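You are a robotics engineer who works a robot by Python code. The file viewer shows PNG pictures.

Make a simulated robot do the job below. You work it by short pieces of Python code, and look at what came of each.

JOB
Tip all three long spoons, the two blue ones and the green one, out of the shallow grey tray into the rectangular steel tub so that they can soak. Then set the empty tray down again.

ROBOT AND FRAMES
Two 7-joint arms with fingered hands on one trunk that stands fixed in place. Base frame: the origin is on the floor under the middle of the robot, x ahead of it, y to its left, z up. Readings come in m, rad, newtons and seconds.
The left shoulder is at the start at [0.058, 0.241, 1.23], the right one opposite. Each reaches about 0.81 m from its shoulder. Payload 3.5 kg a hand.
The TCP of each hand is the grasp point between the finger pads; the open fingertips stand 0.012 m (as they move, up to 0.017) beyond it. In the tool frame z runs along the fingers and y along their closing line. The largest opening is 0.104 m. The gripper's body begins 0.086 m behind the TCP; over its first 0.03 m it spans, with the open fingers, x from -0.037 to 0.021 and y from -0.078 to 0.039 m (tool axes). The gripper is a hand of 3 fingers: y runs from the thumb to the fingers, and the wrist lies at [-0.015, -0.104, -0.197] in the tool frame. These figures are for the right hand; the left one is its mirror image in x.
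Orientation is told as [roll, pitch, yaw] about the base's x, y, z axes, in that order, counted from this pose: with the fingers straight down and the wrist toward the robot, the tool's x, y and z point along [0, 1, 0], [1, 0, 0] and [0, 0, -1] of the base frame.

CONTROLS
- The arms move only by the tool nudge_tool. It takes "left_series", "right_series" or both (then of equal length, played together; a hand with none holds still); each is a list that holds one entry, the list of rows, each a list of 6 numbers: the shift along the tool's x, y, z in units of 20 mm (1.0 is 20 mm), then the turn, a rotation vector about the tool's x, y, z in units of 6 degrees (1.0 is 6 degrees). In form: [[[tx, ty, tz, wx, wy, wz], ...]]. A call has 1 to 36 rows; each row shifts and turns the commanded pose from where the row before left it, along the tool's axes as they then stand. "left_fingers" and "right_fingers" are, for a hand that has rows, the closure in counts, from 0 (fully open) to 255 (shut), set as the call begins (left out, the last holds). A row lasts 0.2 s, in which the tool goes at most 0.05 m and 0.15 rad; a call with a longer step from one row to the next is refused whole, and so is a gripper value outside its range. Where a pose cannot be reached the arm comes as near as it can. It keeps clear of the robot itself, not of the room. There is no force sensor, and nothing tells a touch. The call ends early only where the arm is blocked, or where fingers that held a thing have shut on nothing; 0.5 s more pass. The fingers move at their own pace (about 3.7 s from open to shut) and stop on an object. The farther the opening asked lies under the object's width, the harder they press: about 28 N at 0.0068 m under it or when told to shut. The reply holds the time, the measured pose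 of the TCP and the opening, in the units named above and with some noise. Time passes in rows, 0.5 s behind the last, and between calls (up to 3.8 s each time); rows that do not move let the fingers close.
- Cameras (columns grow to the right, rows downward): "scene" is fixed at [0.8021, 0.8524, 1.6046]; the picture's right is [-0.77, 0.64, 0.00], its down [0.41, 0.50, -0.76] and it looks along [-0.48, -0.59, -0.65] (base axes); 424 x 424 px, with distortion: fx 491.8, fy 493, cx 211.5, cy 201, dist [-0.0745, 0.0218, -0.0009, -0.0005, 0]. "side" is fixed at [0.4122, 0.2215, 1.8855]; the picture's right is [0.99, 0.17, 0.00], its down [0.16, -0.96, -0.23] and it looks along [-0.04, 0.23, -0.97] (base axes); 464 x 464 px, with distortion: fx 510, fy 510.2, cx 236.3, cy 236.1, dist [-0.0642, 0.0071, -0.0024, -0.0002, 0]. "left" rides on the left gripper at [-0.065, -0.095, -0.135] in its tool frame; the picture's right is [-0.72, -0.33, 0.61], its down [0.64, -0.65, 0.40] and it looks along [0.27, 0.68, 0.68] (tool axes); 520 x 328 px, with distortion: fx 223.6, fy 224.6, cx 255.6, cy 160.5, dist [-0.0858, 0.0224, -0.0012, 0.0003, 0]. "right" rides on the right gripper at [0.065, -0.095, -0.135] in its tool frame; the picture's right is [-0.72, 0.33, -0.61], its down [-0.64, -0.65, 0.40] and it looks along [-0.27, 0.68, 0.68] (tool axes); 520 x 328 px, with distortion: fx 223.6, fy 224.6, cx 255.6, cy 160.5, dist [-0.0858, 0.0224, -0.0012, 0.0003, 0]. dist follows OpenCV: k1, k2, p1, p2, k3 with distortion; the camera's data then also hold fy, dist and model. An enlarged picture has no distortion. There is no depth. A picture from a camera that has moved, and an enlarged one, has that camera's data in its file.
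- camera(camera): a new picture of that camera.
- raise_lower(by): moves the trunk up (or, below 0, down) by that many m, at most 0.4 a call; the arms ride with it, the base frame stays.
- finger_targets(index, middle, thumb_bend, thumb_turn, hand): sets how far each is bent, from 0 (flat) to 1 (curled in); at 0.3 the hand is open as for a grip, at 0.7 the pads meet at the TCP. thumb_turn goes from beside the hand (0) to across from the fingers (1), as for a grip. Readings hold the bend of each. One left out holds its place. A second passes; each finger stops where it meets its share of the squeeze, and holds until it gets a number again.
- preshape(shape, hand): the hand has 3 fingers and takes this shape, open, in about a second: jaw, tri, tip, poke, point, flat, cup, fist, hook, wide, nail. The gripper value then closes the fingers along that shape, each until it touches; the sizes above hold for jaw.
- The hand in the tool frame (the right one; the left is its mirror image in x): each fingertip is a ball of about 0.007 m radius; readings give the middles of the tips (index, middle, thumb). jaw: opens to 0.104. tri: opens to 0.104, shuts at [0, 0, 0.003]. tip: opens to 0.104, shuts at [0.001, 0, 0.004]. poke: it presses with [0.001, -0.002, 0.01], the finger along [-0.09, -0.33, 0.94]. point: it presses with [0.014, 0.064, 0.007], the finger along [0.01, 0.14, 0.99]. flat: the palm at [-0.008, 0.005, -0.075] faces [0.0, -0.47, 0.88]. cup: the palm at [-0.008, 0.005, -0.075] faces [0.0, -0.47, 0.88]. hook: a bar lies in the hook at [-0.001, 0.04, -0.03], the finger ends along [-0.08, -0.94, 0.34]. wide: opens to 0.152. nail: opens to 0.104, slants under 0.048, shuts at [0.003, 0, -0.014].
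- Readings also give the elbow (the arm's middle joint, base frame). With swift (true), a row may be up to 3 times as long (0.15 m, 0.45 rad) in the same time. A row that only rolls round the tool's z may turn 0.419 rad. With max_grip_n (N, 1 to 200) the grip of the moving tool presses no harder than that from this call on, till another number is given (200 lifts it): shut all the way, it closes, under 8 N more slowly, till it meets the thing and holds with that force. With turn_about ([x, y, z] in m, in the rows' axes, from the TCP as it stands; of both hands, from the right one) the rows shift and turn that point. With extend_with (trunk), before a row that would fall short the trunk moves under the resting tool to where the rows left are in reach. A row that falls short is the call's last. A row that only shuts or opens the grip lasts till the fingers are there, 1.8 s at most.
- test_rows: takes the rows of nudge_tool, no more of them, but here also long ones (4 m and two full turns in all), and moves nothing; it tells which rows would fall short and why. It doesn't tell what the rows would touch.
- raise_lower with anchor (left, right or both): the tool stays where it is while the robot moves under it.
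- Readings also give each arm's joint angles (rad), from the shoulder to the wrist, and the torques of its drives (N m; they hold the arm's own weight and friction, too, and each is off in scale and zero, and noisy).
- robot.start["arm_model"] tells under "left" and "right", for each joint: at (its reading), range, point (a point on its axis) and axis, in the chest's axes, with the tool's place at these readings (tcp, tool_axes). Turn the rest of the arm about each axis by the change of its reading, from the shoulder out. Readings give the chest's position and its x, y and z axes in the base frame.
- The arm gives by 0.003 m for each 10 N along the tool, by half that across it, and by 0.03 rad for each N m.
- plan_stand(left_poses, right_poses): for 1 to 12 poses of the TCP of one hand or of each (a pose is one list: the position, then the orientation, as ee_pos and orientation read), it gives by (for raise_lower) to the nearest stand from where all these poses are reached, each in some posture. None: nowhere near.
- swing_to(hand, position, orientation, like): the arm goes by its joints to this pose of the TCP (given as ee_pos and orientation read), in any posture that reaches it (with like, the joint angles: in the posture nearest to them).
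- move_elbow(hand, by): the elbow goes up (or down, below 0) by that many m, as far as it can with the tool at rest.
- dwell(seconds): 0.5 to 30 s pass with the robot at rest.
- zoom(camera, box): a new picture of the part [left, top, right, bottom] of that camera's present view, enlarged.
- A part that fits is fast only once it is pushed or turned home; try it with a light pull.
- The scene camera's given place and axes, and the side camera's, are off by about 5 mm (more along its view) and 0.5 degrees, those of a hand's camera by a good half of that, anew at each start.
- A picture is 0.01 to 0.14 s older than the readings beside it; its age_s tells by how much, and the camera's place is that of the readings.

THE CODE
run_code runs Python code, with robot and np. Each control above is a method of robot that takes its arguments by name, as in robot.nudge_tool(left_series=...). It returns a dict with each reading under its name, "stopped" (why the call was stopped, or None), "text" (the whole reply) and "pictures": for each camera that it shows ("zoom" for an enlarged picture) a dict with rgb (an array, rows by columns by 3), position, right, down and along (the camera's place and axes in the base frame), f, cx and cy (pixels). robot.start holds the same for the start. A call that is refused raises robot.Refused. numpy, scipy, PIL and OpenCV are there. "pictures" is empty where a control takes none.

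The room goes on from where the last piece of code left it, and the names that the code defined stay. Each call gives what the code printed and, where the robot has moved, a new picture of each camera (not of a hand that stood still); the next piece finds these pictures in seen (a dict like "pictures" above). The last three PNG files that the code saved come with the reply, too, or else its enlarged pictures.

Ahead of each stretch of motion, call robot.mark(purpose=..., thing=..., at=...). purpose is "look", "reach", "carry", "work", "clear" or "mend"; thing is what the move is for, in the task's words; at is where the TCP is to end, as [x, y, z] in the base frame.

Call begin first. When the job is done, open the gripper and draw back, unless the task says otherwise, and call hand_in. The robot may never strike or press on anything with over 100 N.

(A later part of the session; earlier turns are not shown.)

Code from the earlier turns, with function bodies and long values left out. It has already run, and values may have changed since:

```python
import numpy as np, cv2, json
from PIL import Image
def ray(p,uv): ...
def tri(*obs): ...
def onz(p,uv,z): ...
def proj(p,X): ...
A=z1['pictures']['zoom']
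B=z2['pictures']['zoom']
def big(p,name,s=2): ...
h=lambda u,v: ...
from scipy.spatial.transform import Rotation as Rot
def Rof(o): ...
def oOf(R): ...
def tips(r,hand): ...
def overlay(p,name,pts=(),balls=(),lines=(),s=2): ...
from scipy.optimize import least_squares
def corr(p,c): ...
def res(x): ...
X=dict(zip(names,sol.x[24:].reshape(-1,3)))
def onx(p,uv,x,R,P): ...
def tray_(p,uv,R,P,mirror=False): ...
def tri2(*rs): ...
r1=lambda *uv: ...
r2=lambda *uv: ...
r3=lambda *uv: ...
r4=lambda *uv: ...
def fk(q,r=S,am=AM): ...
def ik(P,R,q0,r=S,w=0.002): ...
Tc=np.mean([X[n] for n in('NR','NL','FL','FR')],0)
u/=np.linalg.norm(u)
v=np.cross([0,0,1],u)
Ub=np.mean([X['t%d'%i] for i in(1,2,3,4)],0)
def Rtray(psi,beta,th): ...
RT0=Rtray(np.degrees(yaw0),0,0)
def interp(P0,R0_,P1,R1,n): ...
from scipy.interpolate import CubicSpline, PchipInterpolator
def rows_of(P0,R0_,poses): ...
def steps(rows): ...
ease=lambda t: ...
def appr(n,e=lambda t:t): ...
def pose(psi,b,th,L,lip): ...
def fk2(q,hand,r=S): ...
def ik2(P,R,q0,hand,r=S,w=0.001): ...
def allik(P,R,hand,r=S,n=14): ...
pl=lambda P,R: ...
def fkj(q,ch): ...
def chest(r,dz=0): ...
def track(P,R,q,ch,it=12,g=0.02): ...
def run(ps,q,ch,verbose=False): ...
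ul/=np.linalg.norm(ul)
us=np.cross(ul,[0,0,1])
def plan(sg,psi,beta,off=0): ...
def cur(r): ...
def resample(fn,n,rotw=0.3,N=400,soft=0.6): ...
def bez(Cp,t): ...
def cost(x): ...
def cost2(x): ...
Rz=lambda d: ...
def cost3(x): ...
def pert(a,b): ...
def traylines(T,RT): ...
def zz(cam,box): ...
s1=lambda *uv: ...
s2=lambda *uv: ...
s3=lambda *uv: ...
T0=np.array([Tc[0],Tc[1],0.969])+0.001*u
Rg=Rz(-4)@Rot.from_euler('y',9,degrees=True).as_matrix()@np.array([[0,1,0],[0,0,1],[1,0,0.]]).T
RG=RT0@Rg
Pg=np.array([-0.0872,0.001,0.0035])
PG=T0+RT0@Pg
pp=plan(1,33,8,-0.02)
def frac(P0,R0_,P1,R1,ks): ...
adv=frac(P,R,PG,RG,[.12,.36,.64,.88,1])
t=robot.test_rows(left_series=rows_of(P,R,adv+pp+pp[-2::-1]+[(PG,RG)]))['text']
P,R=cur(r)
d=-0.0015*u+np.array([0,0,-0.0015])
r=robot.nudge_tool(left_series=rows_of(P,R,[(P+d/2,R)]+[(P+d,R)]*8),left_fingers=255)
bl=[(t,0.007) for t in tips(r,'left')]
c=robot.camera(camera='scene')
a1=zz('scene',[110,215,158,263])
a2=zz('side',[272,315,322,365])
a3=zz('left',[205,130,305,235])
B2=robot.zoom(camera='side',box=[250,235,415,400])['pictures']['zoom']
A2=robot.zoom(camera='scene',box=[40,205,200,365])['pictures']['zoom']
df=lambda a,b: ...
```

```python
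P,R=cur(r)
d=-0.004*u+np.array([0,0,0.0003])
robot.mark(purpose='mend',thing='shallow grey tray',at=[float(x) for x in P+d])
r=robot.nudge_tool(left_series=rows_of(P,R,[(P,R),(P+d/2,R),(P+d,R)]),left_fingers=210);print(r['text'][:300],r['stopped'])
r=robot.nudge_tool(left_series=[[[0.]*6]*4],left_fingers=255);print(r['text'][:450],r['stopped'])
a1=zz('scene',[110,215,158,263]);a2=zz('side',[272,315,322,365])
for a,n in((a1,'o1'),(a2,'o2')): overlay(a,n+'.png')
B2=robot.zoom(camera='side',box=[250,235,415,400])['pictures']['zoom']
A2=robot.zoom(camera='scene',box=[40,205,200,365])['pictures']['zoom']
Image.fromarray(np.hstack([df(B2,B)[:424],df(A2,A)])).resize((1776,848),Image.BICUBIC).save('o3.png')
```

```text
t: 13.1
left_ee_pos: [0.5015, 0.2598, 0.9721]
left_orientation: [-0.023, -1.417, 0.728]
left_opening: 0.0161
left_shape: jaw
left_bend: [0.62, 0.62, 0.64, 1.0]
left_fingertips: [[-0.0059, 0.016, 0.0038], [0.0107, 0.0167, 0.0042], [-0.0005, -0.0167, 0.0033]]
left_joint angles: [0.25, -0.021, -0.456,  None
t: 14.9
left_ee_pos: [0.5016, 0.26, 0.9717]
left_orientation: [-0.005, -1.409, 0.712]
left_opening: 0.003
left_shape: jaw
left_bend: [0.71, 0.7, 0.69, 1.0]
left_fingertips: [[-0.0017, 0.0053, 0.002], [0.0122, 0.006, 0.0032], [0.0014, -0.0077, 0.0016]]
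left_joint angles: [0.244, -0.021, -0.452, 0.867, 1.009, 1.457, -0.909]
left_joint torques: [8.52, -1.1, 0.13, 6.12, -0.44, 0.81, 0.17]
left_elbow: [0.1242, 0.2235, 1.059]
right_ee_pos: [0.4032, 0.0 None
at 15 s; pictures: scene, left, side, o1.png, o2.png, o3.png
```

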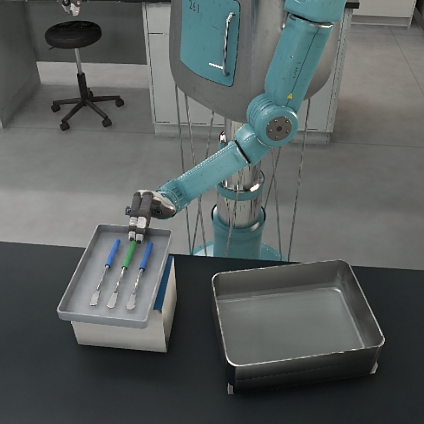

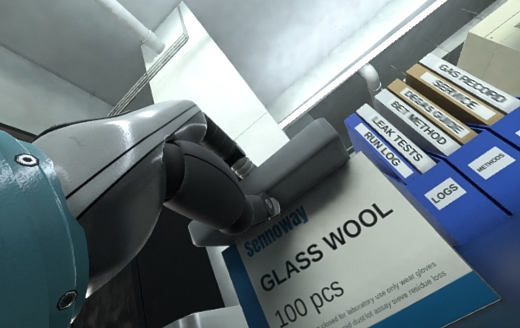

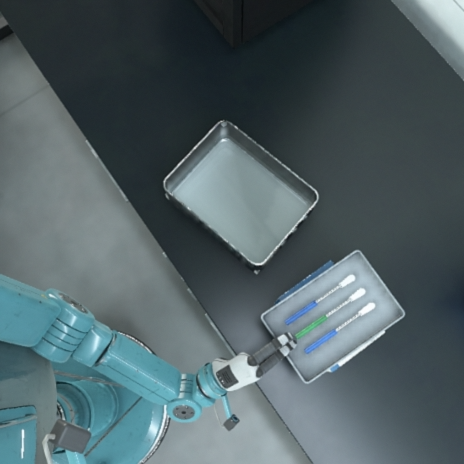

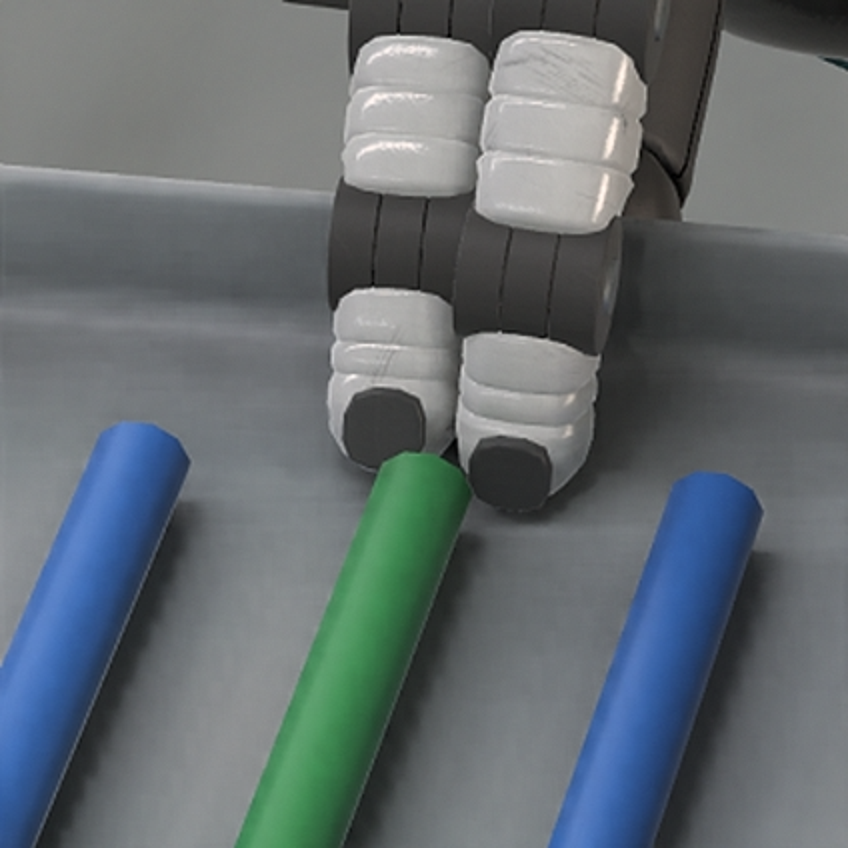

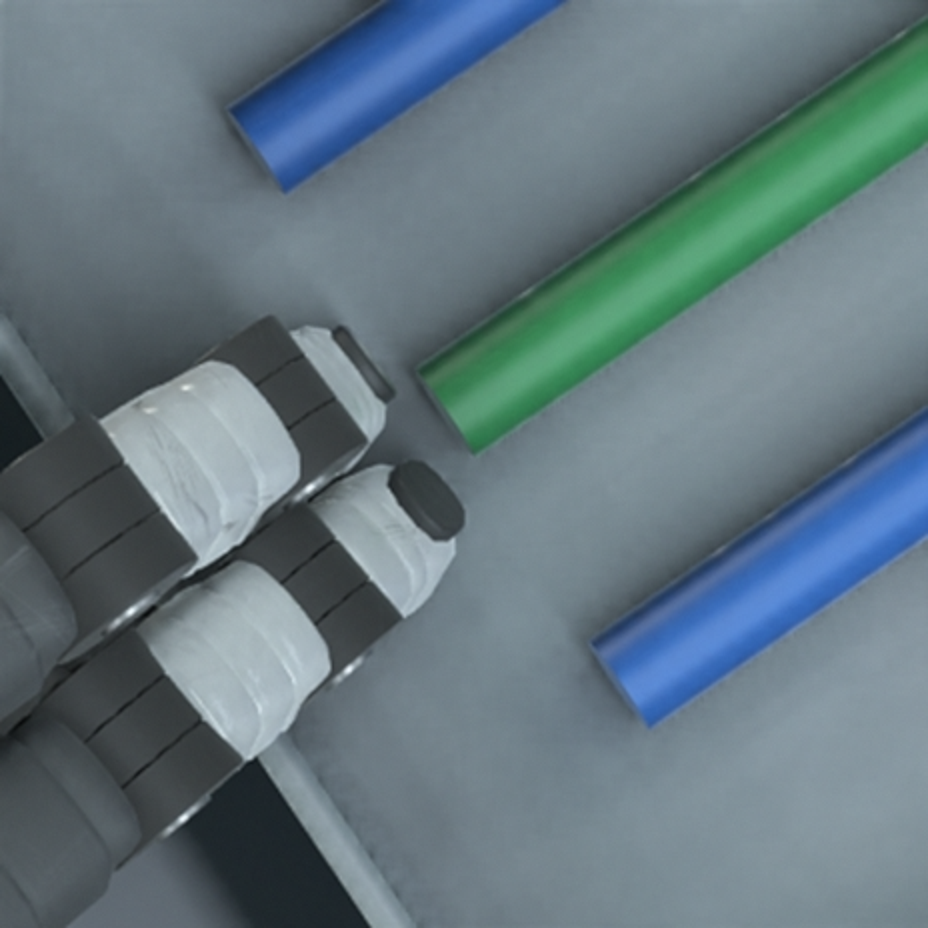

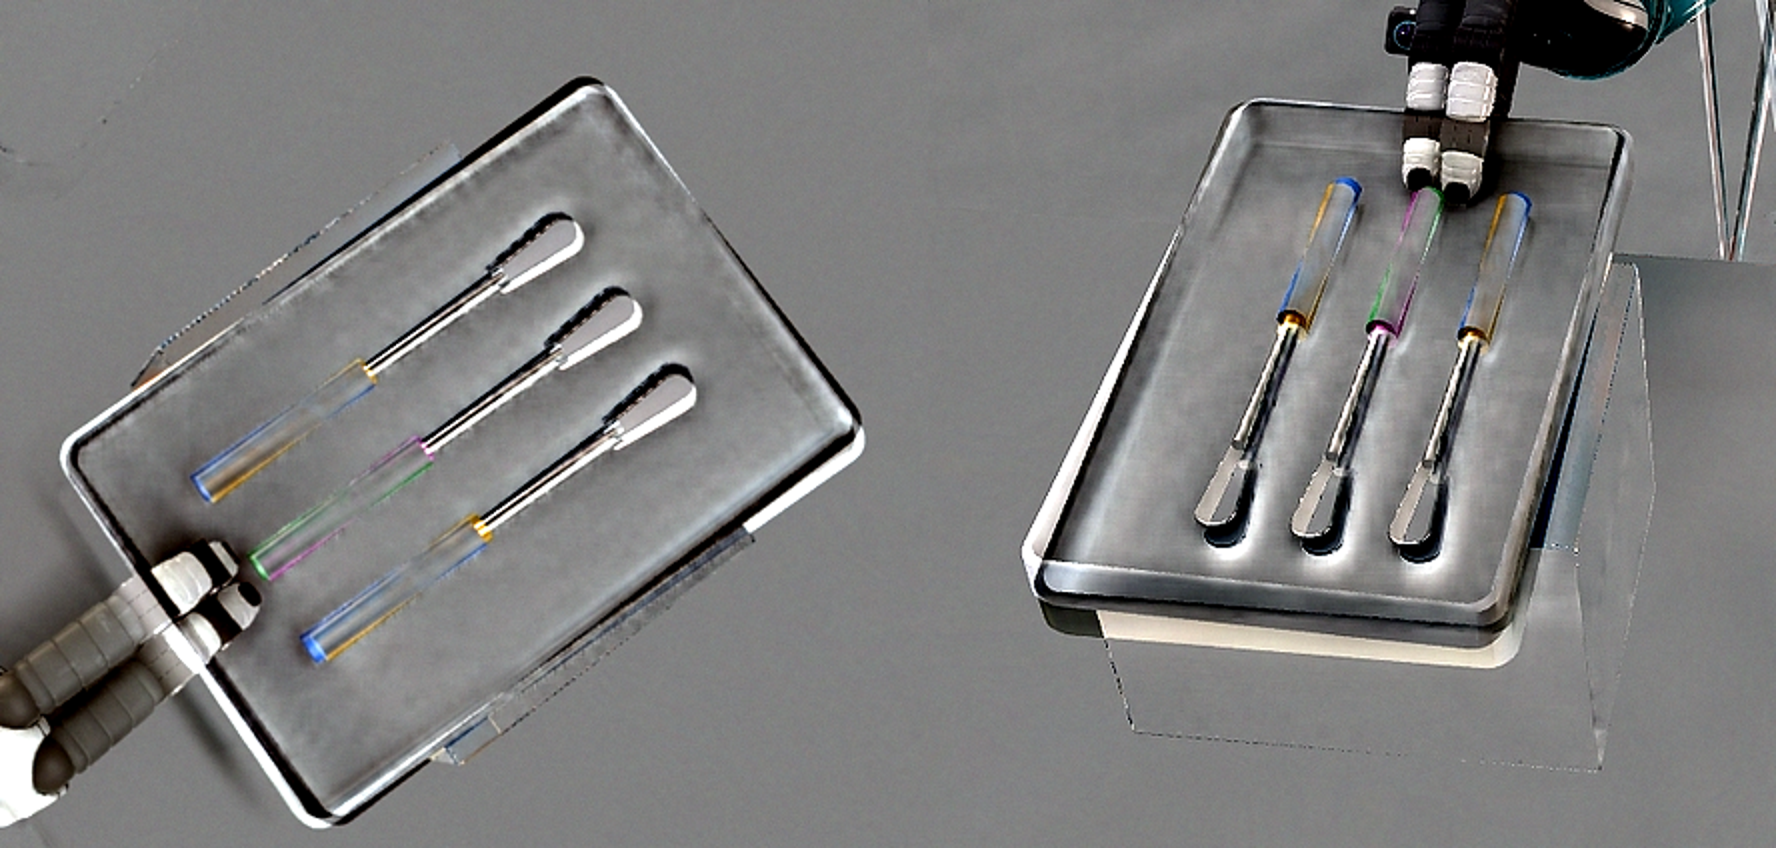

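```python
P,R=cur(r);Pgr,Rgr=P.copy(),R.copy()
Pl=P+[0,0,0.04]
robot.mark(purpose='carry',thing='shallow grey tray',at=[float(x) for x in Pl])
r=robot.nudge_tool(left_series=rows_of(P,R,frac(P,R,Pl,R,[.12,.36,.64,.88,1])));print(r['text'][:450],r['stopped'])
a1=zz('scene',[30,170,200,340]);a2=zz('side',[250,240,420,410])
P,R=cur(r)
for a,n in((a1,'o1'),(a2,'o2')): overlay(a,n+'.png')
```

```text
t: 16.4
left_ee_pos: [0.5017, 0.2582, 1.0118]
left_orientation: [-0.027, -1.406, 0.734]
left_opening: 0.0026
left_shape: jaw
left_bend: [0.71, 0.71, 0.69, 1.0]
left_fingertips: [[-0.0017, 0.0053, 0.002], [0.0124, 0.0038, 0.0032], [0.0, -0.0086, 0.0022]]
left_joint angles: [0.159, 0.012, -0.431, 1.152, 1.021, 1.342, -1.065]
left_joint torques: [8.9, -1.22, 0.22, 6.7, -0.84, 1.04, 0.13]
left_elbow: [0.0945, 0.2307, 1.0538]
right_ee_pos: [0.4034, 0. None
at 16 s; pictures: scene, left, side, o1.png, o2.png
```

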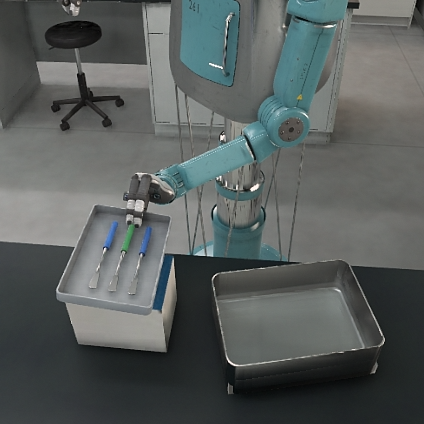

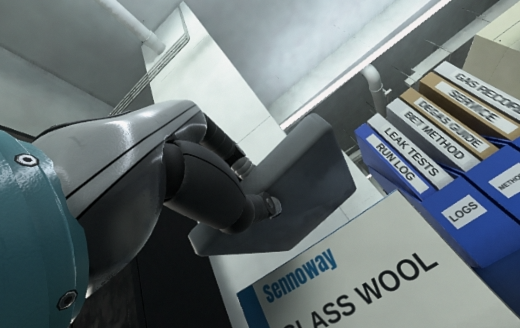

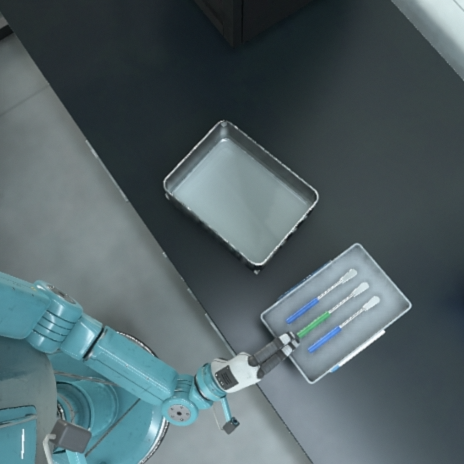

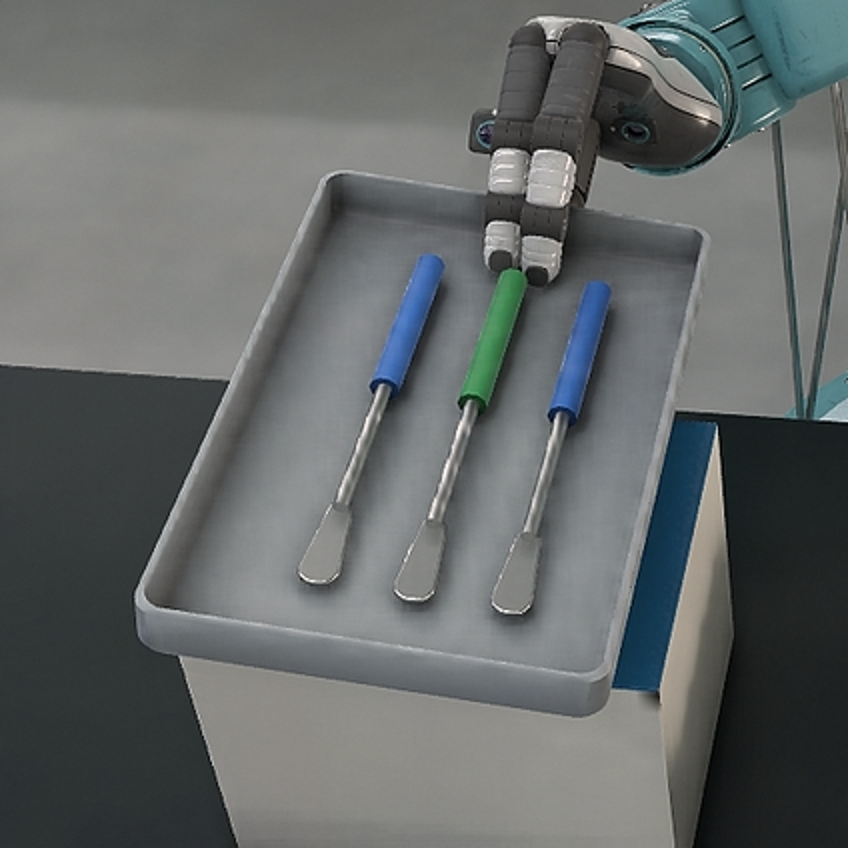

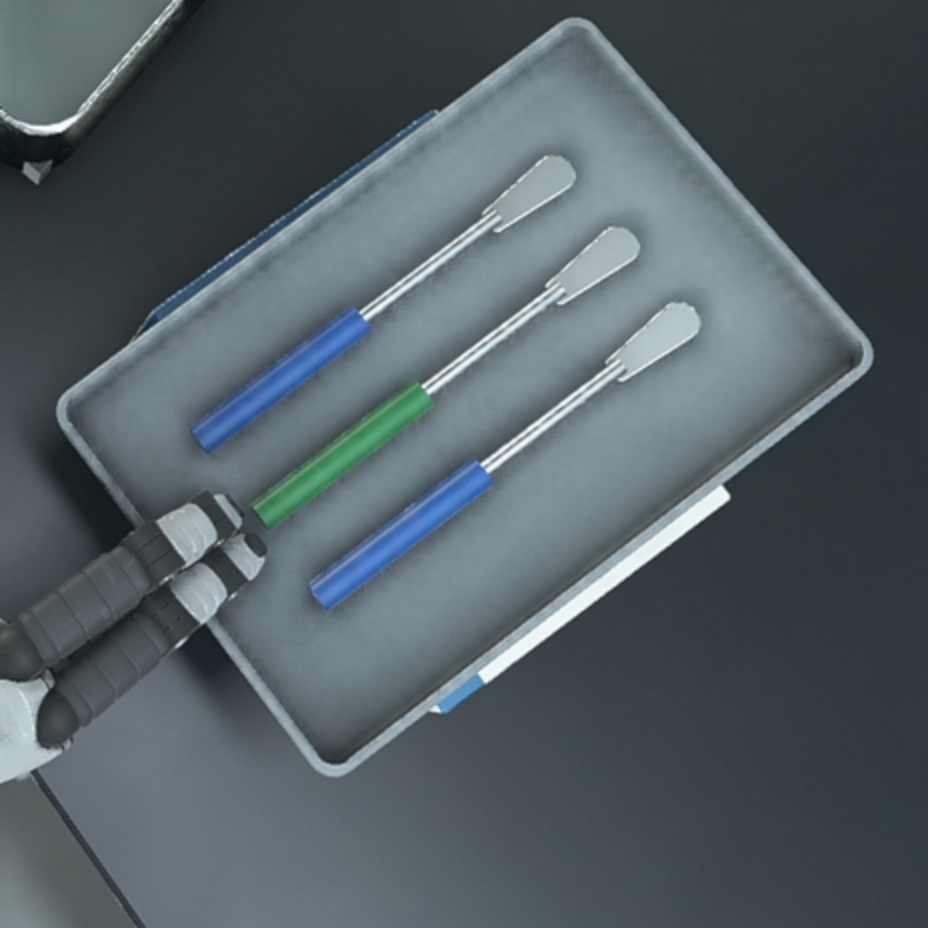

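```python
CM={'NR':[-.1034,-.0684,.0205],'NL':[-.1034,.0684,.0205],'FL':[.1034,.0684,.0205],'FR':[.1034,-.0684,.0205]}
def fit_tray(ob,Tg,RTg):
    def f(x):
        RT=RTg@Rot.from_rotvec(x[3:]).as_matrix()
        return np.concatenate([proj(p,Tg+x[:3]+RT@np.array(CM[n] if isinstance(n,str) else n))-h(*uv) for p,n,uv in ob])
    s=least_squares(f,np.zeros(6));RT=RTg@Rot.from_rotvec(s.x[3:]).as_matrix()
    print('fit',np.abs(s.fun).max().round(1),Tg+s.x[:3],Rot.from_matrix(RT).as_euler('ZYX',degrees=True)*[1,1,-1]);return Tg+s.x[:3],RT
T1,RT1=fit_tray([(a1,'NR',(330,174)),(a1,'NL',(706,231)),(a1,'FL',(602,676)),(a1,'FR',(141,599)),(a2,'NR',(333,771)),(a2,'NL',(61,408)),(a2,'FL',(576,22)),(a2,'FR',(868,358))],T0+[0,0,.04],RT0)
Pg=RT1.T@(P-T1);Rg=RT1.T@R;print(Pg)
D2=zz('side',[155,110,330,285]);C2=zz('scene',[195,230,400,420])
def tublines(a=0.1275,b=0.0945,z=0.937): 
    return [[np.array([Ub[0],Ub[1],z])+i*a*ul+j*b*us for i,j in[(-1,-1),(-1,1),(1,1),(1,-1),(-1,-1)]]]
overlay(D2,'o1.png',lines=tublines());overlay(C2,'o2.png',lines=tublines())
ch=chest(r);qn=np.array(r['left_joint angles'])
for psi in(20,28,36):
  for beta in(5,12,20):
    pp=plan(1,psi,beta,-0.01)[1:];pp.append(pose(psi,beta,160,np.r_[(Ub-0.01*ul)[:2],.958],np.array([0.015,0.07,0.021])))
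    full=[];Pp,Rp=P,R
    for a,b in pp: full+=interp(Pp,Rp,a,b,4);Pp,Rp=a,b
    print(psi,beta,robot.test_rows(left_series=rows_of(P,R,full+pp[-2::-1]+[(P,R),(T0+RT0@Pg,RT0@Rg)]))['text'].split('\n')[0])
```

```text
fit 1.0 [0.5657 0.3213 1.0111] [45.8545 -2.7952  8.1293]
[-0.0897  0.0013  0.0053]
20 5 every row is in reach
20 12 every row is in reach
20 20 every row is in reach
28 5 every row is in reach
28 12 every row is in reach
28 20 left hand would fall short: row 22, 23, 24 (row 22: joint 5 at its end (1 is at the shoulder); short by 0.003 m and 0.052 rad; another posture of the arm reaches the last pose; with extend_with the robot looks for a place from which the rows are in reach)
36 5 every row is in reach
36 12 every row is in reach
36 20 every row is in reach
at 16 s; pictures: scene, side, o1.png, o2.png
```

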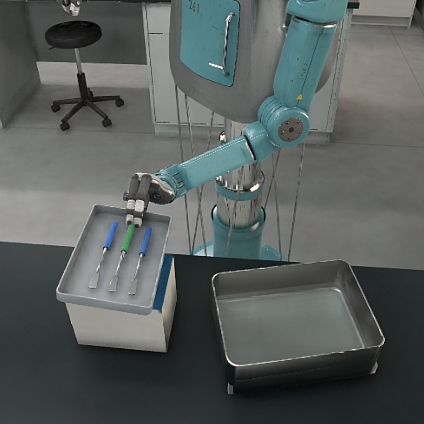

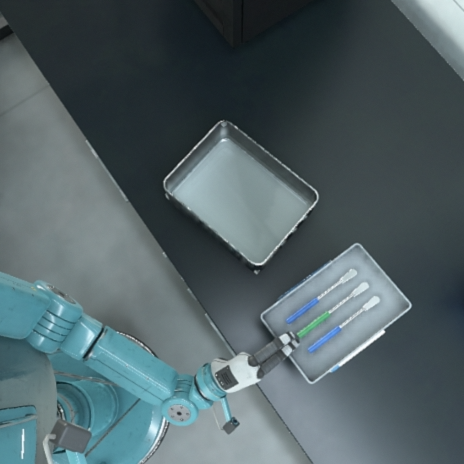

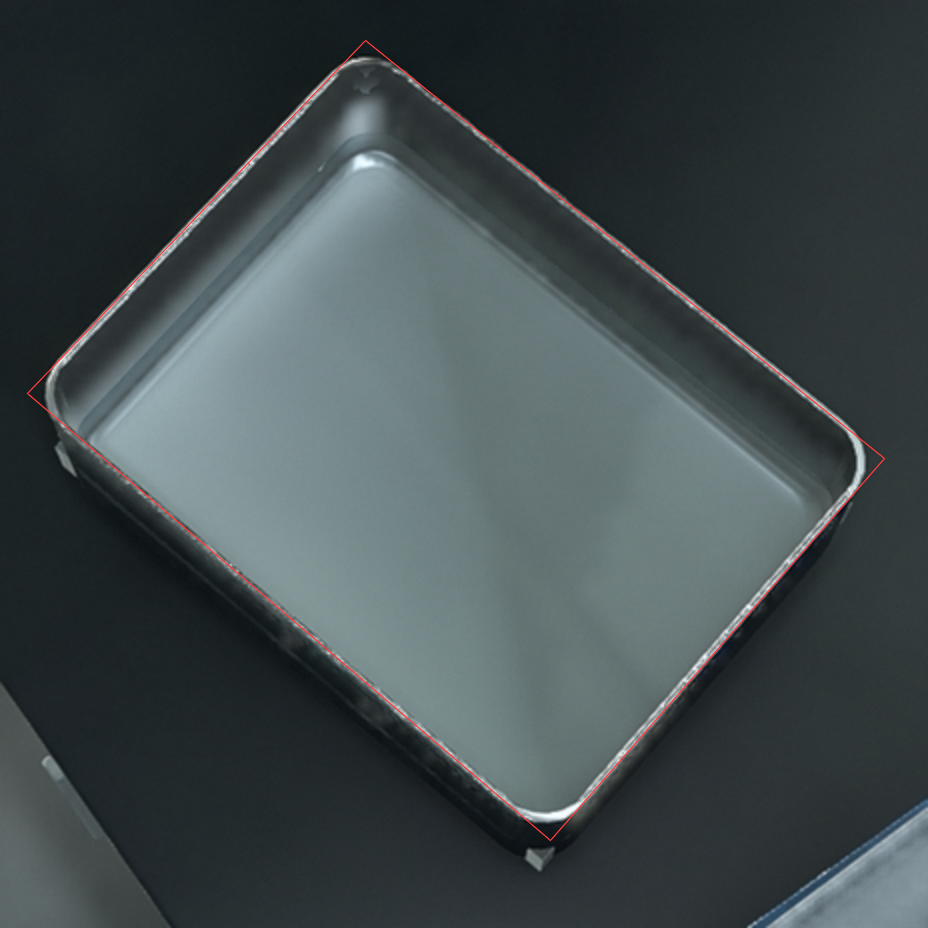

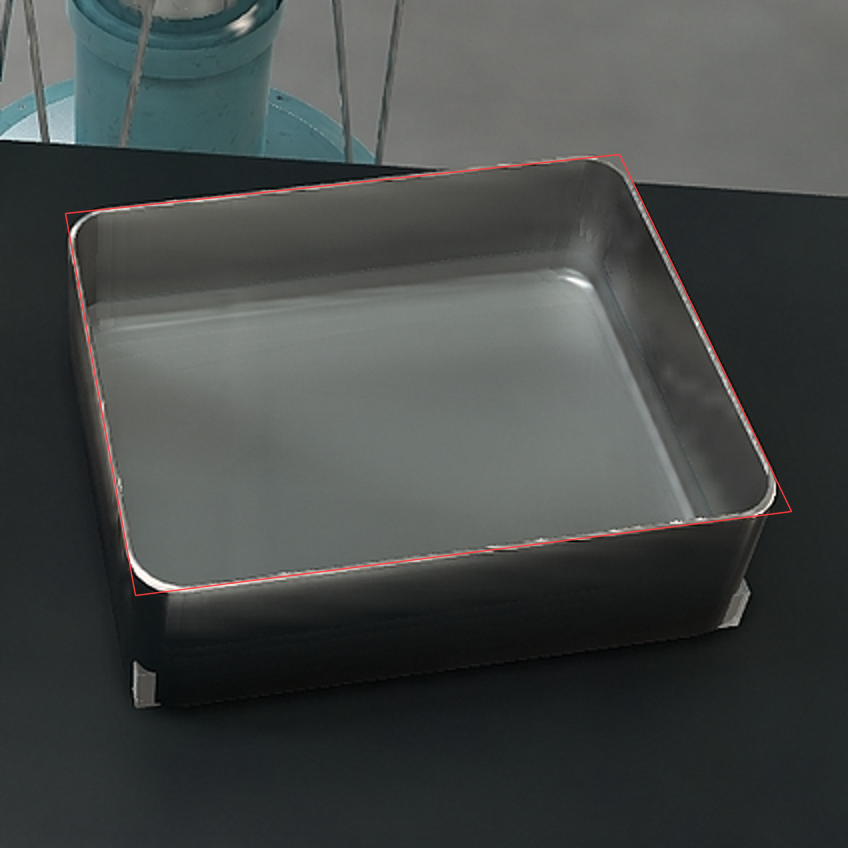

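```python
lip=np.array([0.012,0.07,0.021]);Lc=Ub-0.006*us-0.008*ul
ed=np.array([a+(b-a)*k for L in traylines(np.zeros(3),np.eye(3)) for a,b in zip(L[:-1],L[1:]) for k in np.linspace(0,1,40)])
gx,gy=np.meshgrid(np.linspace(-.108,.108,25),np.linspace(-.071,.071,17));TPts=np.vstack([ed,np.c_[gx.ravel(),gy.ravel(),0*gx.ravel()]])
HB=[([0,-.01,0],.009),([0,-.017,-.02],.01),([0,-.03,-.05],.014),([0,-.035,-.085],.022),([0.008,-.05,-.13],.04),([-.065,-.095,-.135],.03),([.015,-.104,-.197],.05),([.012,.035,-.035],.012),([.01,.01,-.09],.03)]
Bx=(X['bNL']+X['bFL']+X['bFR']+X['bNR'])/4
def dtub(Q):
    a=np.abs((Q-Ub)@ul)-0.1275+0.02;b=np.abs((Q-Ub)@us)-0.0945+0.02
    sd=np.hypot(np.maximum(a,0),np.maximum(b,0))+np.minimum(np.maximum(a,b),0)-0.02
    return np.hypot(sd,np.maximum(Q[:,2]-0.937,0))
def dbox(Q): return np.linalg.norm(np.maximum(np.c_[np.abs((Q-Bx)@u)-.06,np.abs((Q-Bx)@v)-.08,Q[:,2]-.968],0),axis=1)
def clear(P,R):
    RT=R@Rg.T;T=P-RT@Pg;Q=T+TPts@RT.T;H=P+np.array([b[0] for b in HB])@R.T;rr=np.array([b[1] for b in HB])
    return np.array([dtub(Q).min(),dbox(Q).min(),(dtub(H)-rr).min(),(dbox(H)-rr).min(),(H[:,2]-rr-.85).min()])
def state(P,R):
    RT=R@Rg.T;T=P-RT@Pg
    return np.r_[Rot.from_matrix(RT).as_euler('ZYX',degrees=True)*[1,1,-1],T+RT@lip]
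def spath(K,kn=None):
    K=np.array(K);f=PchipInterpolator(np.linspace(0,1,len(K)) if kn is None else kn,K)
    return lambda t:pose(*f(t)[:3],f(t)[3:],lip)
s0=state(P,R);print(s0)
K=[s0,[36,1,5,*(0.5*s0[3:5]+0.5*Lc[:2]),1.02],[26,6,14,*(0.06*s0[3:5]+0.94*Lc[:2]),1.002],[25,11,42,*Lc[:2],.99],[25,12,72,*Lc[:2],.978]]
c1=resample(spath(K,[0,.22,.47,.74,1]),26)
rw=rows_of(P,R,c1);print(steps(rw))
for p,M in c1: print(state(p,M).round(3),clear(p,M).round(3))
K2_=[K[-1],[25,11,100,*Lc[:2],.955],[25,10,125,*Lc[:2],.955],[25,10,150,*Lc[:2],.962]]
c2=resample(spath(K2_),8)
for p,M in c2: print(state(p,M).round(3),clear(p,M).round(3))
print(robot.test_rows(left_series=rows_of(P,R,c1+c2))['text'])
```

```text
[45.8545 -2.7952  8.1293  0.5218  0.3798  1.0225]
(np.float64(0.0223), np.float64(0.08))
[45.299 -2.605  7.703  0.517  0.384  1.023] [0.096 0.03  0.156 0.04  0.042]
[44.174 -2.213  6.956  0.508  0.393  1.022] [0.086 0.032 0.144 0.041 0.044]
[42.457 -1.593  6.089  0.495  0.406  1.022] [0.074 0.035 0.126 0.042 0.046]
[40.707 -0.932  5.503  0.482  0.42   1.022] [0.066 0.037 0.11  0.044 0.049]
[38.924 -0.229  5.163  0.468  0.433  1.021] [0.063 0.038 0.097 0.047 0.052]
[37.107  0.524  5.018  0.455  0.446  1.02 ] [0.062 0.038 0.086 0.058 0.056]
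[35.245  1.321  5.063  0.442  0.459  1.02 ] [0.06  0.038 0.079 0.073 0.059]
[33.327  2.089  5.649  0.429  0.471  1.018] [0.056 0.036 0.076 0.09  0.062]
[31.4    2.851  6.705  0.416  0.484  1.015] [0.053 0.036 0.074 0.108 0.064]
[29.501  3.647  8.185  0.404  0.496  1.011] [0.051 0.036 0.072 0.127 0.066]
[27.688  4.536 10.181  0.393  0.507  1.007] [0.05  0.038 0.07  0.145 0.068]
[26.188  5.67  13.098  0.383  0.517  1.003] [0.045 0.044 0.069 0.16  0.072]
[25.692  7.005 17.326  0.378  0.521  1.   ] [0.041 0.052 0.072 0.167 0.079]
[25.44   8.06  21.75   0.376  0.523  0.997] [0.039 0.06  0.076 0.171 0.086]
[25.265  8.957 26.22   0.375  0.525  0.996] [0.038 0.068 0.08  0.174 0.094]
[25.138  9.725 30.721  0.373  0.526  0.994] [0.037 0.077 0.085 0.178 0.101]
[25.052 10.363 35.252  0.373  0.527  0.993] [0.037 0.085 0.089 0.181 0.108]
[25.006 10.844 39.817  0.372  0.527  0.991] [0.037 0.094 0.092 0.183 0.113]
[25.    11.137 44.413  0.372  0.527  0.989] [0.037 0.102 0.095 0.186 0.118]
[25.    11.379 49.014  0.372  0.527  0.987] [0.037 0.11  0.098 0.188 0.123]
[25.    11.589 53.614  0.372  0.527  0.985] [0.036 0.118 0.101 0.191 0.128]
[25.    11.762 58.213  0.372  0.527  0.983] [0.034 0.124 0.103 0.194 0.133]
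[25.    11.891 62.811  0.372  0.527  0.982] [0.033 0.131 0.106 0.198 0.138]
[25.    11.972 67.407  0.372  0.527  0.98 ] [0.031 0.137 0.107 0.201 0.142]
[25.    11.997 70.469  0.372  0.527  0.979] [0.03  0.14  0.109 0.204 0.145]
[25.    12.    72.     0.372  0.527  0.978] [0.03  0.142 0.109 0.205 0.147]
[25.    11.852 76.325  0.372  0.527  0.973] [0.027 0.145 0.107 0.208 0.146]
[25.    11.551 84.948  0.372  0.527  0.964] [0.023 0.151 0.098 0.213 0.146]
[25.    11.079 97.902  0.372  0.527  0.955] [0.021 0.155 0.084 0.225 0.151]
[ 25.     10.468 110.883   0.372   0.527   0.955] [0.021 0.156 0.075 0.239 0.154]
[ 25.     10.004 123.863   0.372   0.527   0.955] [0.02  0.158 0.065 0.253 0.144]
[ 25.     10.    136.897   0.372   0.527   0.957] [0.019 0.161 0.053 0.266 0.135]
[ 25.     10.    145.626   0.372   0.527   0.96 ] [0.02  0.163 0.046 0.274 0.131]
[ 25.     10.    150.      0.372   0.527   0.962] [0.021 0.164 0.043 0.278 0.128]
every row is in reach
left fingertips at the last pose, as now bent (base frame): [[0.267, 0.541, 1.025], [0.273, 0.531, 1.018], [0.271, 0.532, 1.035]]
at 16 s; pictures: scene, side
```

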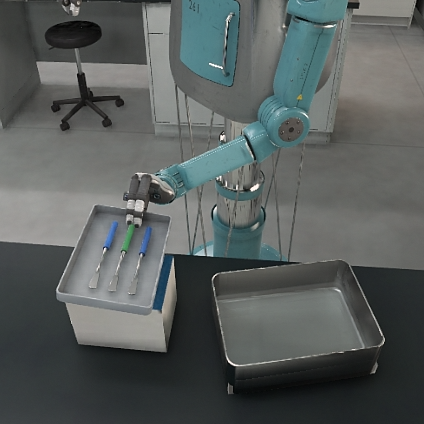

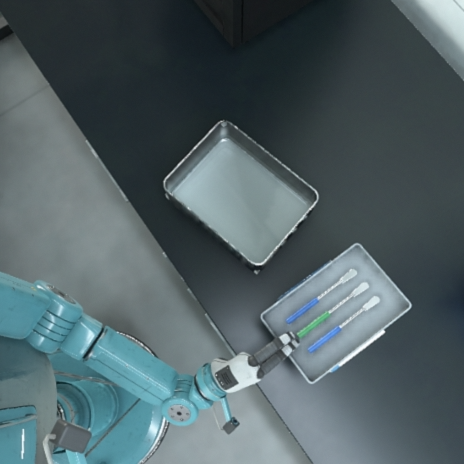

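```python
K[-1]=[25,12,62,*Lc[:2],.979];K[-2][-1]=.988
c1=resample(spath(K,[0,.24,.51,.8,1]),24)
robot.mark(purpose='carry',thing='shallow grey tray with the three long spoons',at=[float(x) for x in c1[-1][0]])
r=robot.nudge_tool(left_series=rows_of(P,R,c1));print(r['text'][:450],r['stopped']);print(c1[-1][0],oOf(c1[-1][1]))
P,R=cur(r);RT=R@Rg.T;T=P-RT@Pg
a1=zz('scene',[185,175,405,395]);a2=zz('side',[135,110,335,310])
for a,n in((a1,'o1'),(a2,'o2')): overlay(a,n+'.png',lines=traylines(T,RT)[1:])
```

```text
t: 21.5
left_ee_pos: [0.3118, 0.4482, 1.0541]
left_orientation: [-1.273, -0.563, 1.611]
left_opening: 0.0028
left_shape: jaw
left_bend: [0.7, 0.71, 0.68, 1.0]
left_fingertips: [[-0.0071, 0.0064, 0.0028], [0.0092, 0.004, 0.0019], [-0.0036, -0.0074, 0.0021]]
left_joint angles: [-0.717, 0.654, -0.117, 2.087, 1.689, 1.232, -0.185]
left_joint torques: [-0.17, 3.38, 2.81, 6.45, -0.78, 0.83, 0.17]
left_elbow: [-0.111, 0.4221, 1.1569]
right_ee_pos: [0.40 None
[0.3115 0.4483 1.0523] [-1.2701 -0.5565  1.6097]
at 22 s; pictures: scene, left, side, o1.png, o2.png
```

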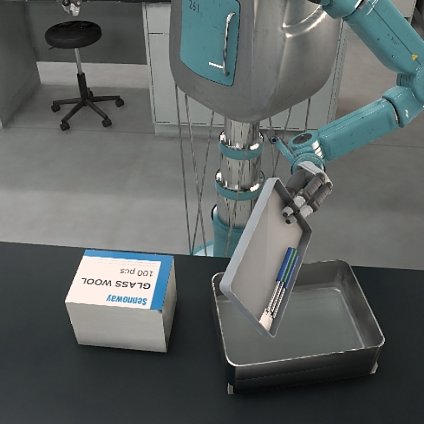

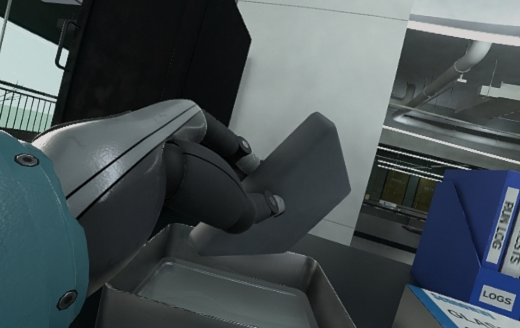

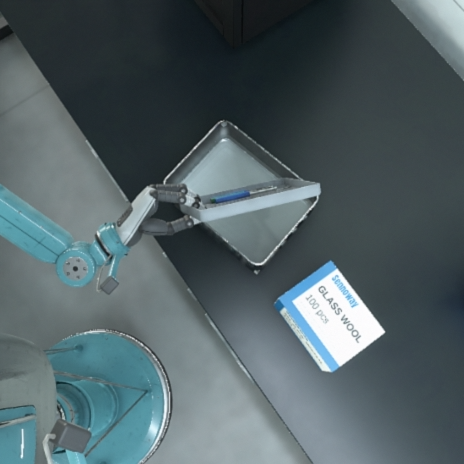

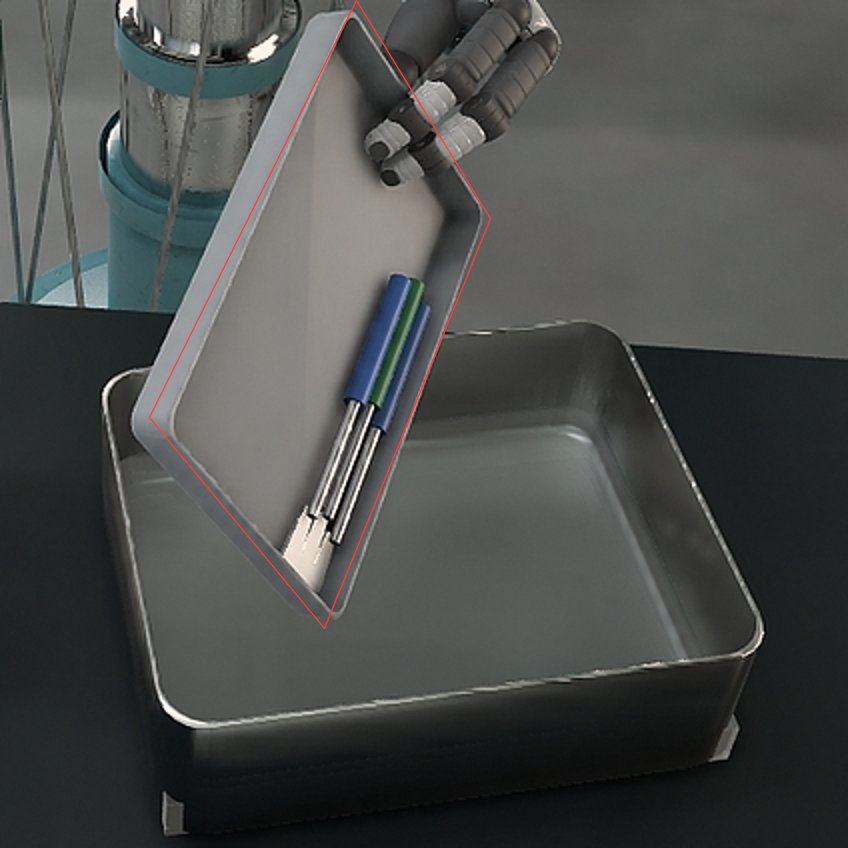

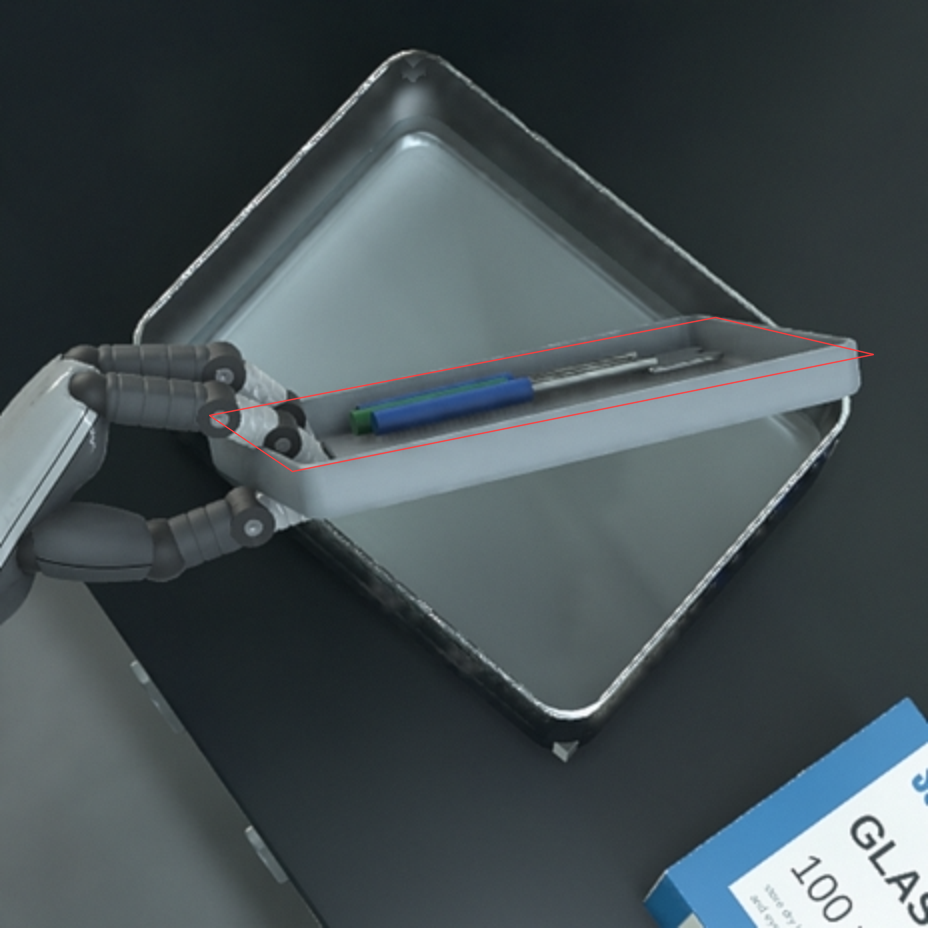

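```python
T1,RT1=fit_tray([(a1,'NR',(353,14)),(a1,'NL',(485,213)),(a1,'FL',(336,614)),(a1,'FR',(171,425)),(a2,'NR',(303,467)),(a2,'FL',(700,317)),(a2,'FR',(852,343))],T,RT)
Pg0,Rg0=Pg.copy(),Rg.copy()
Pg=RT1.T@(P-T1);Rg=RT1.T@R;print(Pg)
for uv in[(398,279),(416,283),(423,308)]:
    o,d=ray(a1,h(*uv));o=RT1.T@(o-T1);d=RT1.T@d;print('handle end',o+d*(0.008-o[2])/d[2])
lip=np.array([0.02,0.07,0.021]);Lc=Ub-0.008*us-0.008*ul
s0=state(P,R);print(s0)
K=[s0,[26,12,95,*Lc[:2],.948],[25,11,118,*Lc[:2],.946],[25,11,140,*Lc[:2],.95]]
c2=resample(spath(K),16)
print(steps(rows_of(P,R,c2)))
for p,M in c2:
    RT=M@Rg.T;T=p-RT@Pg;e=[T+RT@[x,.07,.021]-Ub for x in(-.063,.104)]
    print(state(p,M).round(3),clear(p,M).round(3),[(round(float(a@ul),3),round(float(a@us),3)) for a in e])
print(robot.test_rows(left_series=rows_of(P,R,c2))['text'])
```

```text
fit 2.2 [0.3915 0.482  1.0334] [26.5796 12.7741 62.2083]
[-0.0888  0.0016  0.0053]
handle end [-0.0469  0.0424  0.008 ]
handle end [-0.0549  0.0557  0.008 ]
handle end [-0.0496  0.0672  0.008 ]
[26.5796 12.7741 62.2083  0.3757  0.5313  0.9782]
(np.float64(0.0074), np.float64(0.097))
[26.561 12.741 64.076  0.375  0.531  0.976] [0.03  0.134 0.103 0.197 0.135] [(0.034, -0.07), (-0.052, 0.068)]
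[26.518 12.671 67.804  0.375  0.53   0.972] [0.028 0.138 0.102 0.199 0.135] [(0.034, -0.071), (-0.052, 0.067)]
[26.443 12.559 73.38   0.374  0.529  0.965] [0.027 0.143 0.099 0.203 0.134] [(0.034, -0.073), (-0.052, 0.066)]
[26.353 12.437 78.942  0.373  0.528  0.959] [0.027 0.148 0.097 0.206 0.134] [(0.035, -0.074), (-0.052, 0.064)]
[26.248 12.301 84.496  0.372  0.527  0.954] [0.028 0.152 0.094 0.211 0.134] [(0.035, -0.075), (-0.052, 0.063)]
[26.126 12.151 90.05   0.371  0.526  0.95 ] [0.028 0.156 0.087 0.216 0.136] [(0.035, -0.076), (-0.052, 0.062)]
[25.983 11.98  95.604  0.371  0.526  0.948] [0.027 0.157 0.082 0.221 0.139] [(0.036, -0.076), (-0.052, 0.061)]
[ 25.75   11.731 101.157   0.371   0.526   0.947] [0.027 0.157 0.077 0.227 0.143] [(0.036, -0.076), (-0.052, 0.061)]
[ 25.43   11.412 106.707   0.371   0.526   0.947] [0.026 0.157 0.072 0.234 0.147] [(0.036, -0.076), (-0.053, 0.061)]
[ 25.133  11.126 112.254   0.371   0.526   0.946] [0.025 0.157 0.067 0.24  0.145] [(0.037, -0.076), (-0.053, 0.061)]
[ 25.     11.    117.796   0.371   0.526   0.946] [0.024 0.158 0.062 0.246 0.141] [(0.037, -0.076), (-0.053, 0.061)]
[ 25.     11.    123.334   0.371   0.526   0.946] [0.023 0.158 0.058 0.252 0.137] [(0.037, -0.076), (-0.053, 0.061)]
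[ 25.     11.    128.88    0.371   0.526   0.947] [0.022 0.159 0.053 0.258 0.134] [(0.037, -0.076), (-0.053, 0.061)]
[ 25.     11.    134.435   0.371   0.526   0.948] [0.022 0.161 0.049 0.263 0.13 ] [(0.037, -0.076), (-0.053, 0.061)]
[ 25.     11.    138.144   0.371   0.526   0.949] [0.021 0.162 0.045 0.267 0.128] [(0.037, -0.076), (-0.053, 0.061)]
[ 25.     11.    140.      0.371   0.526   0.95 ] [0.021 0.162 0.044 0.269 0.127] [(0.037, -0.076), (-0.053, 0.061)]
every row is in reach
left fingertips at the last pose, as now bent (base frame): [[0.265, 0.534, 1.026], [0.269, 0.522, 1.016], [0.268, 0.521, 1.033]]
at 22 s; pictures: scene, side
```

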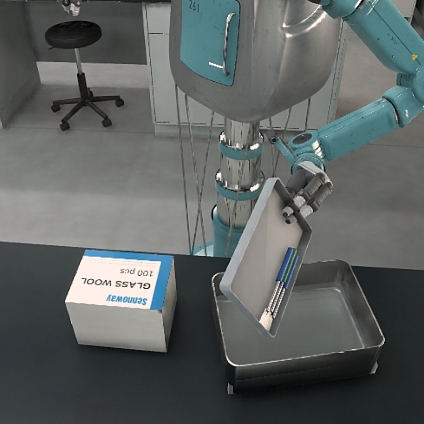

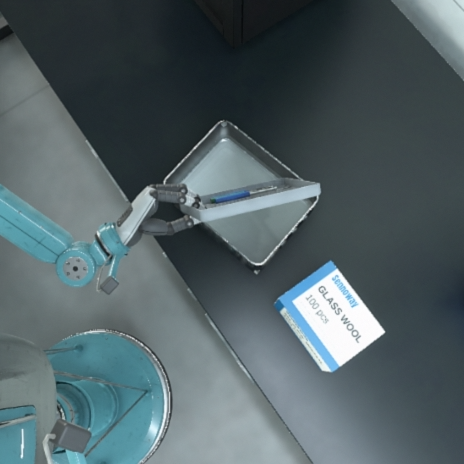

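```python
K=[s0,[26,12,93,*Lc[:2],.944],[25,11,115,*Lc[:2],.942],[25,11,135,*Lc[:2],.946]]
c2=resample(spath(K),16);c2.append(c2[-1])
print(np.min([clear(*c) for c in c2],0))
robot.mark(purpose='work',thing='tip the three long spoons out of the shallow grey tray into the steel tub',at=[float(x) for x in c2[-1][0]])
r=robot.nudge_tool(left_series=rows_of(P,R,c2));print(r['text'][:450],r['stopped'])
P,R=cur(r);RT=R@Rg.T;T=P-RT@Pg
a1=zz('scene',[190,180,410,400]);a2=zz('side',[135,90,335,290])
for a,n in((a1,'o1'),(a2,'o2')): overlay(a,n+'.png',lines=traylines(T,RT))
```

```text
[0.0201 0.1341 0.0456 0.1971 0.1275]
t: 25.2
left_ee_pos: [0.2684, 0.5188, 1.0238]
left_orientation: [-1.623, 0.638, 1.868]
left_opening: 0.0031
left_shape: jaw
left_bend: [0.7, 0.71, 0.68, 1.0]
left_fingertips: [[-0.0071, 0.0064, 0.0028], [0.0079, 0.0065, 0.0019], [-0.0025, -0.0079, 0.002]]
left_joint angles: [-0.857, 0.545, 0.171, 2.173, 2.272, 0.995, 0.698]
left_joint torques: [-1.85, 3.31, 3.03, 6.37, -0.68, 0.11, 0.03]
left_elbow: [-0.1484, 0.4024, 1.1698]
right_ee_pos: [0.4033 None
at 25 s; pictures: scene, left, side, o1.png, o2.png
```

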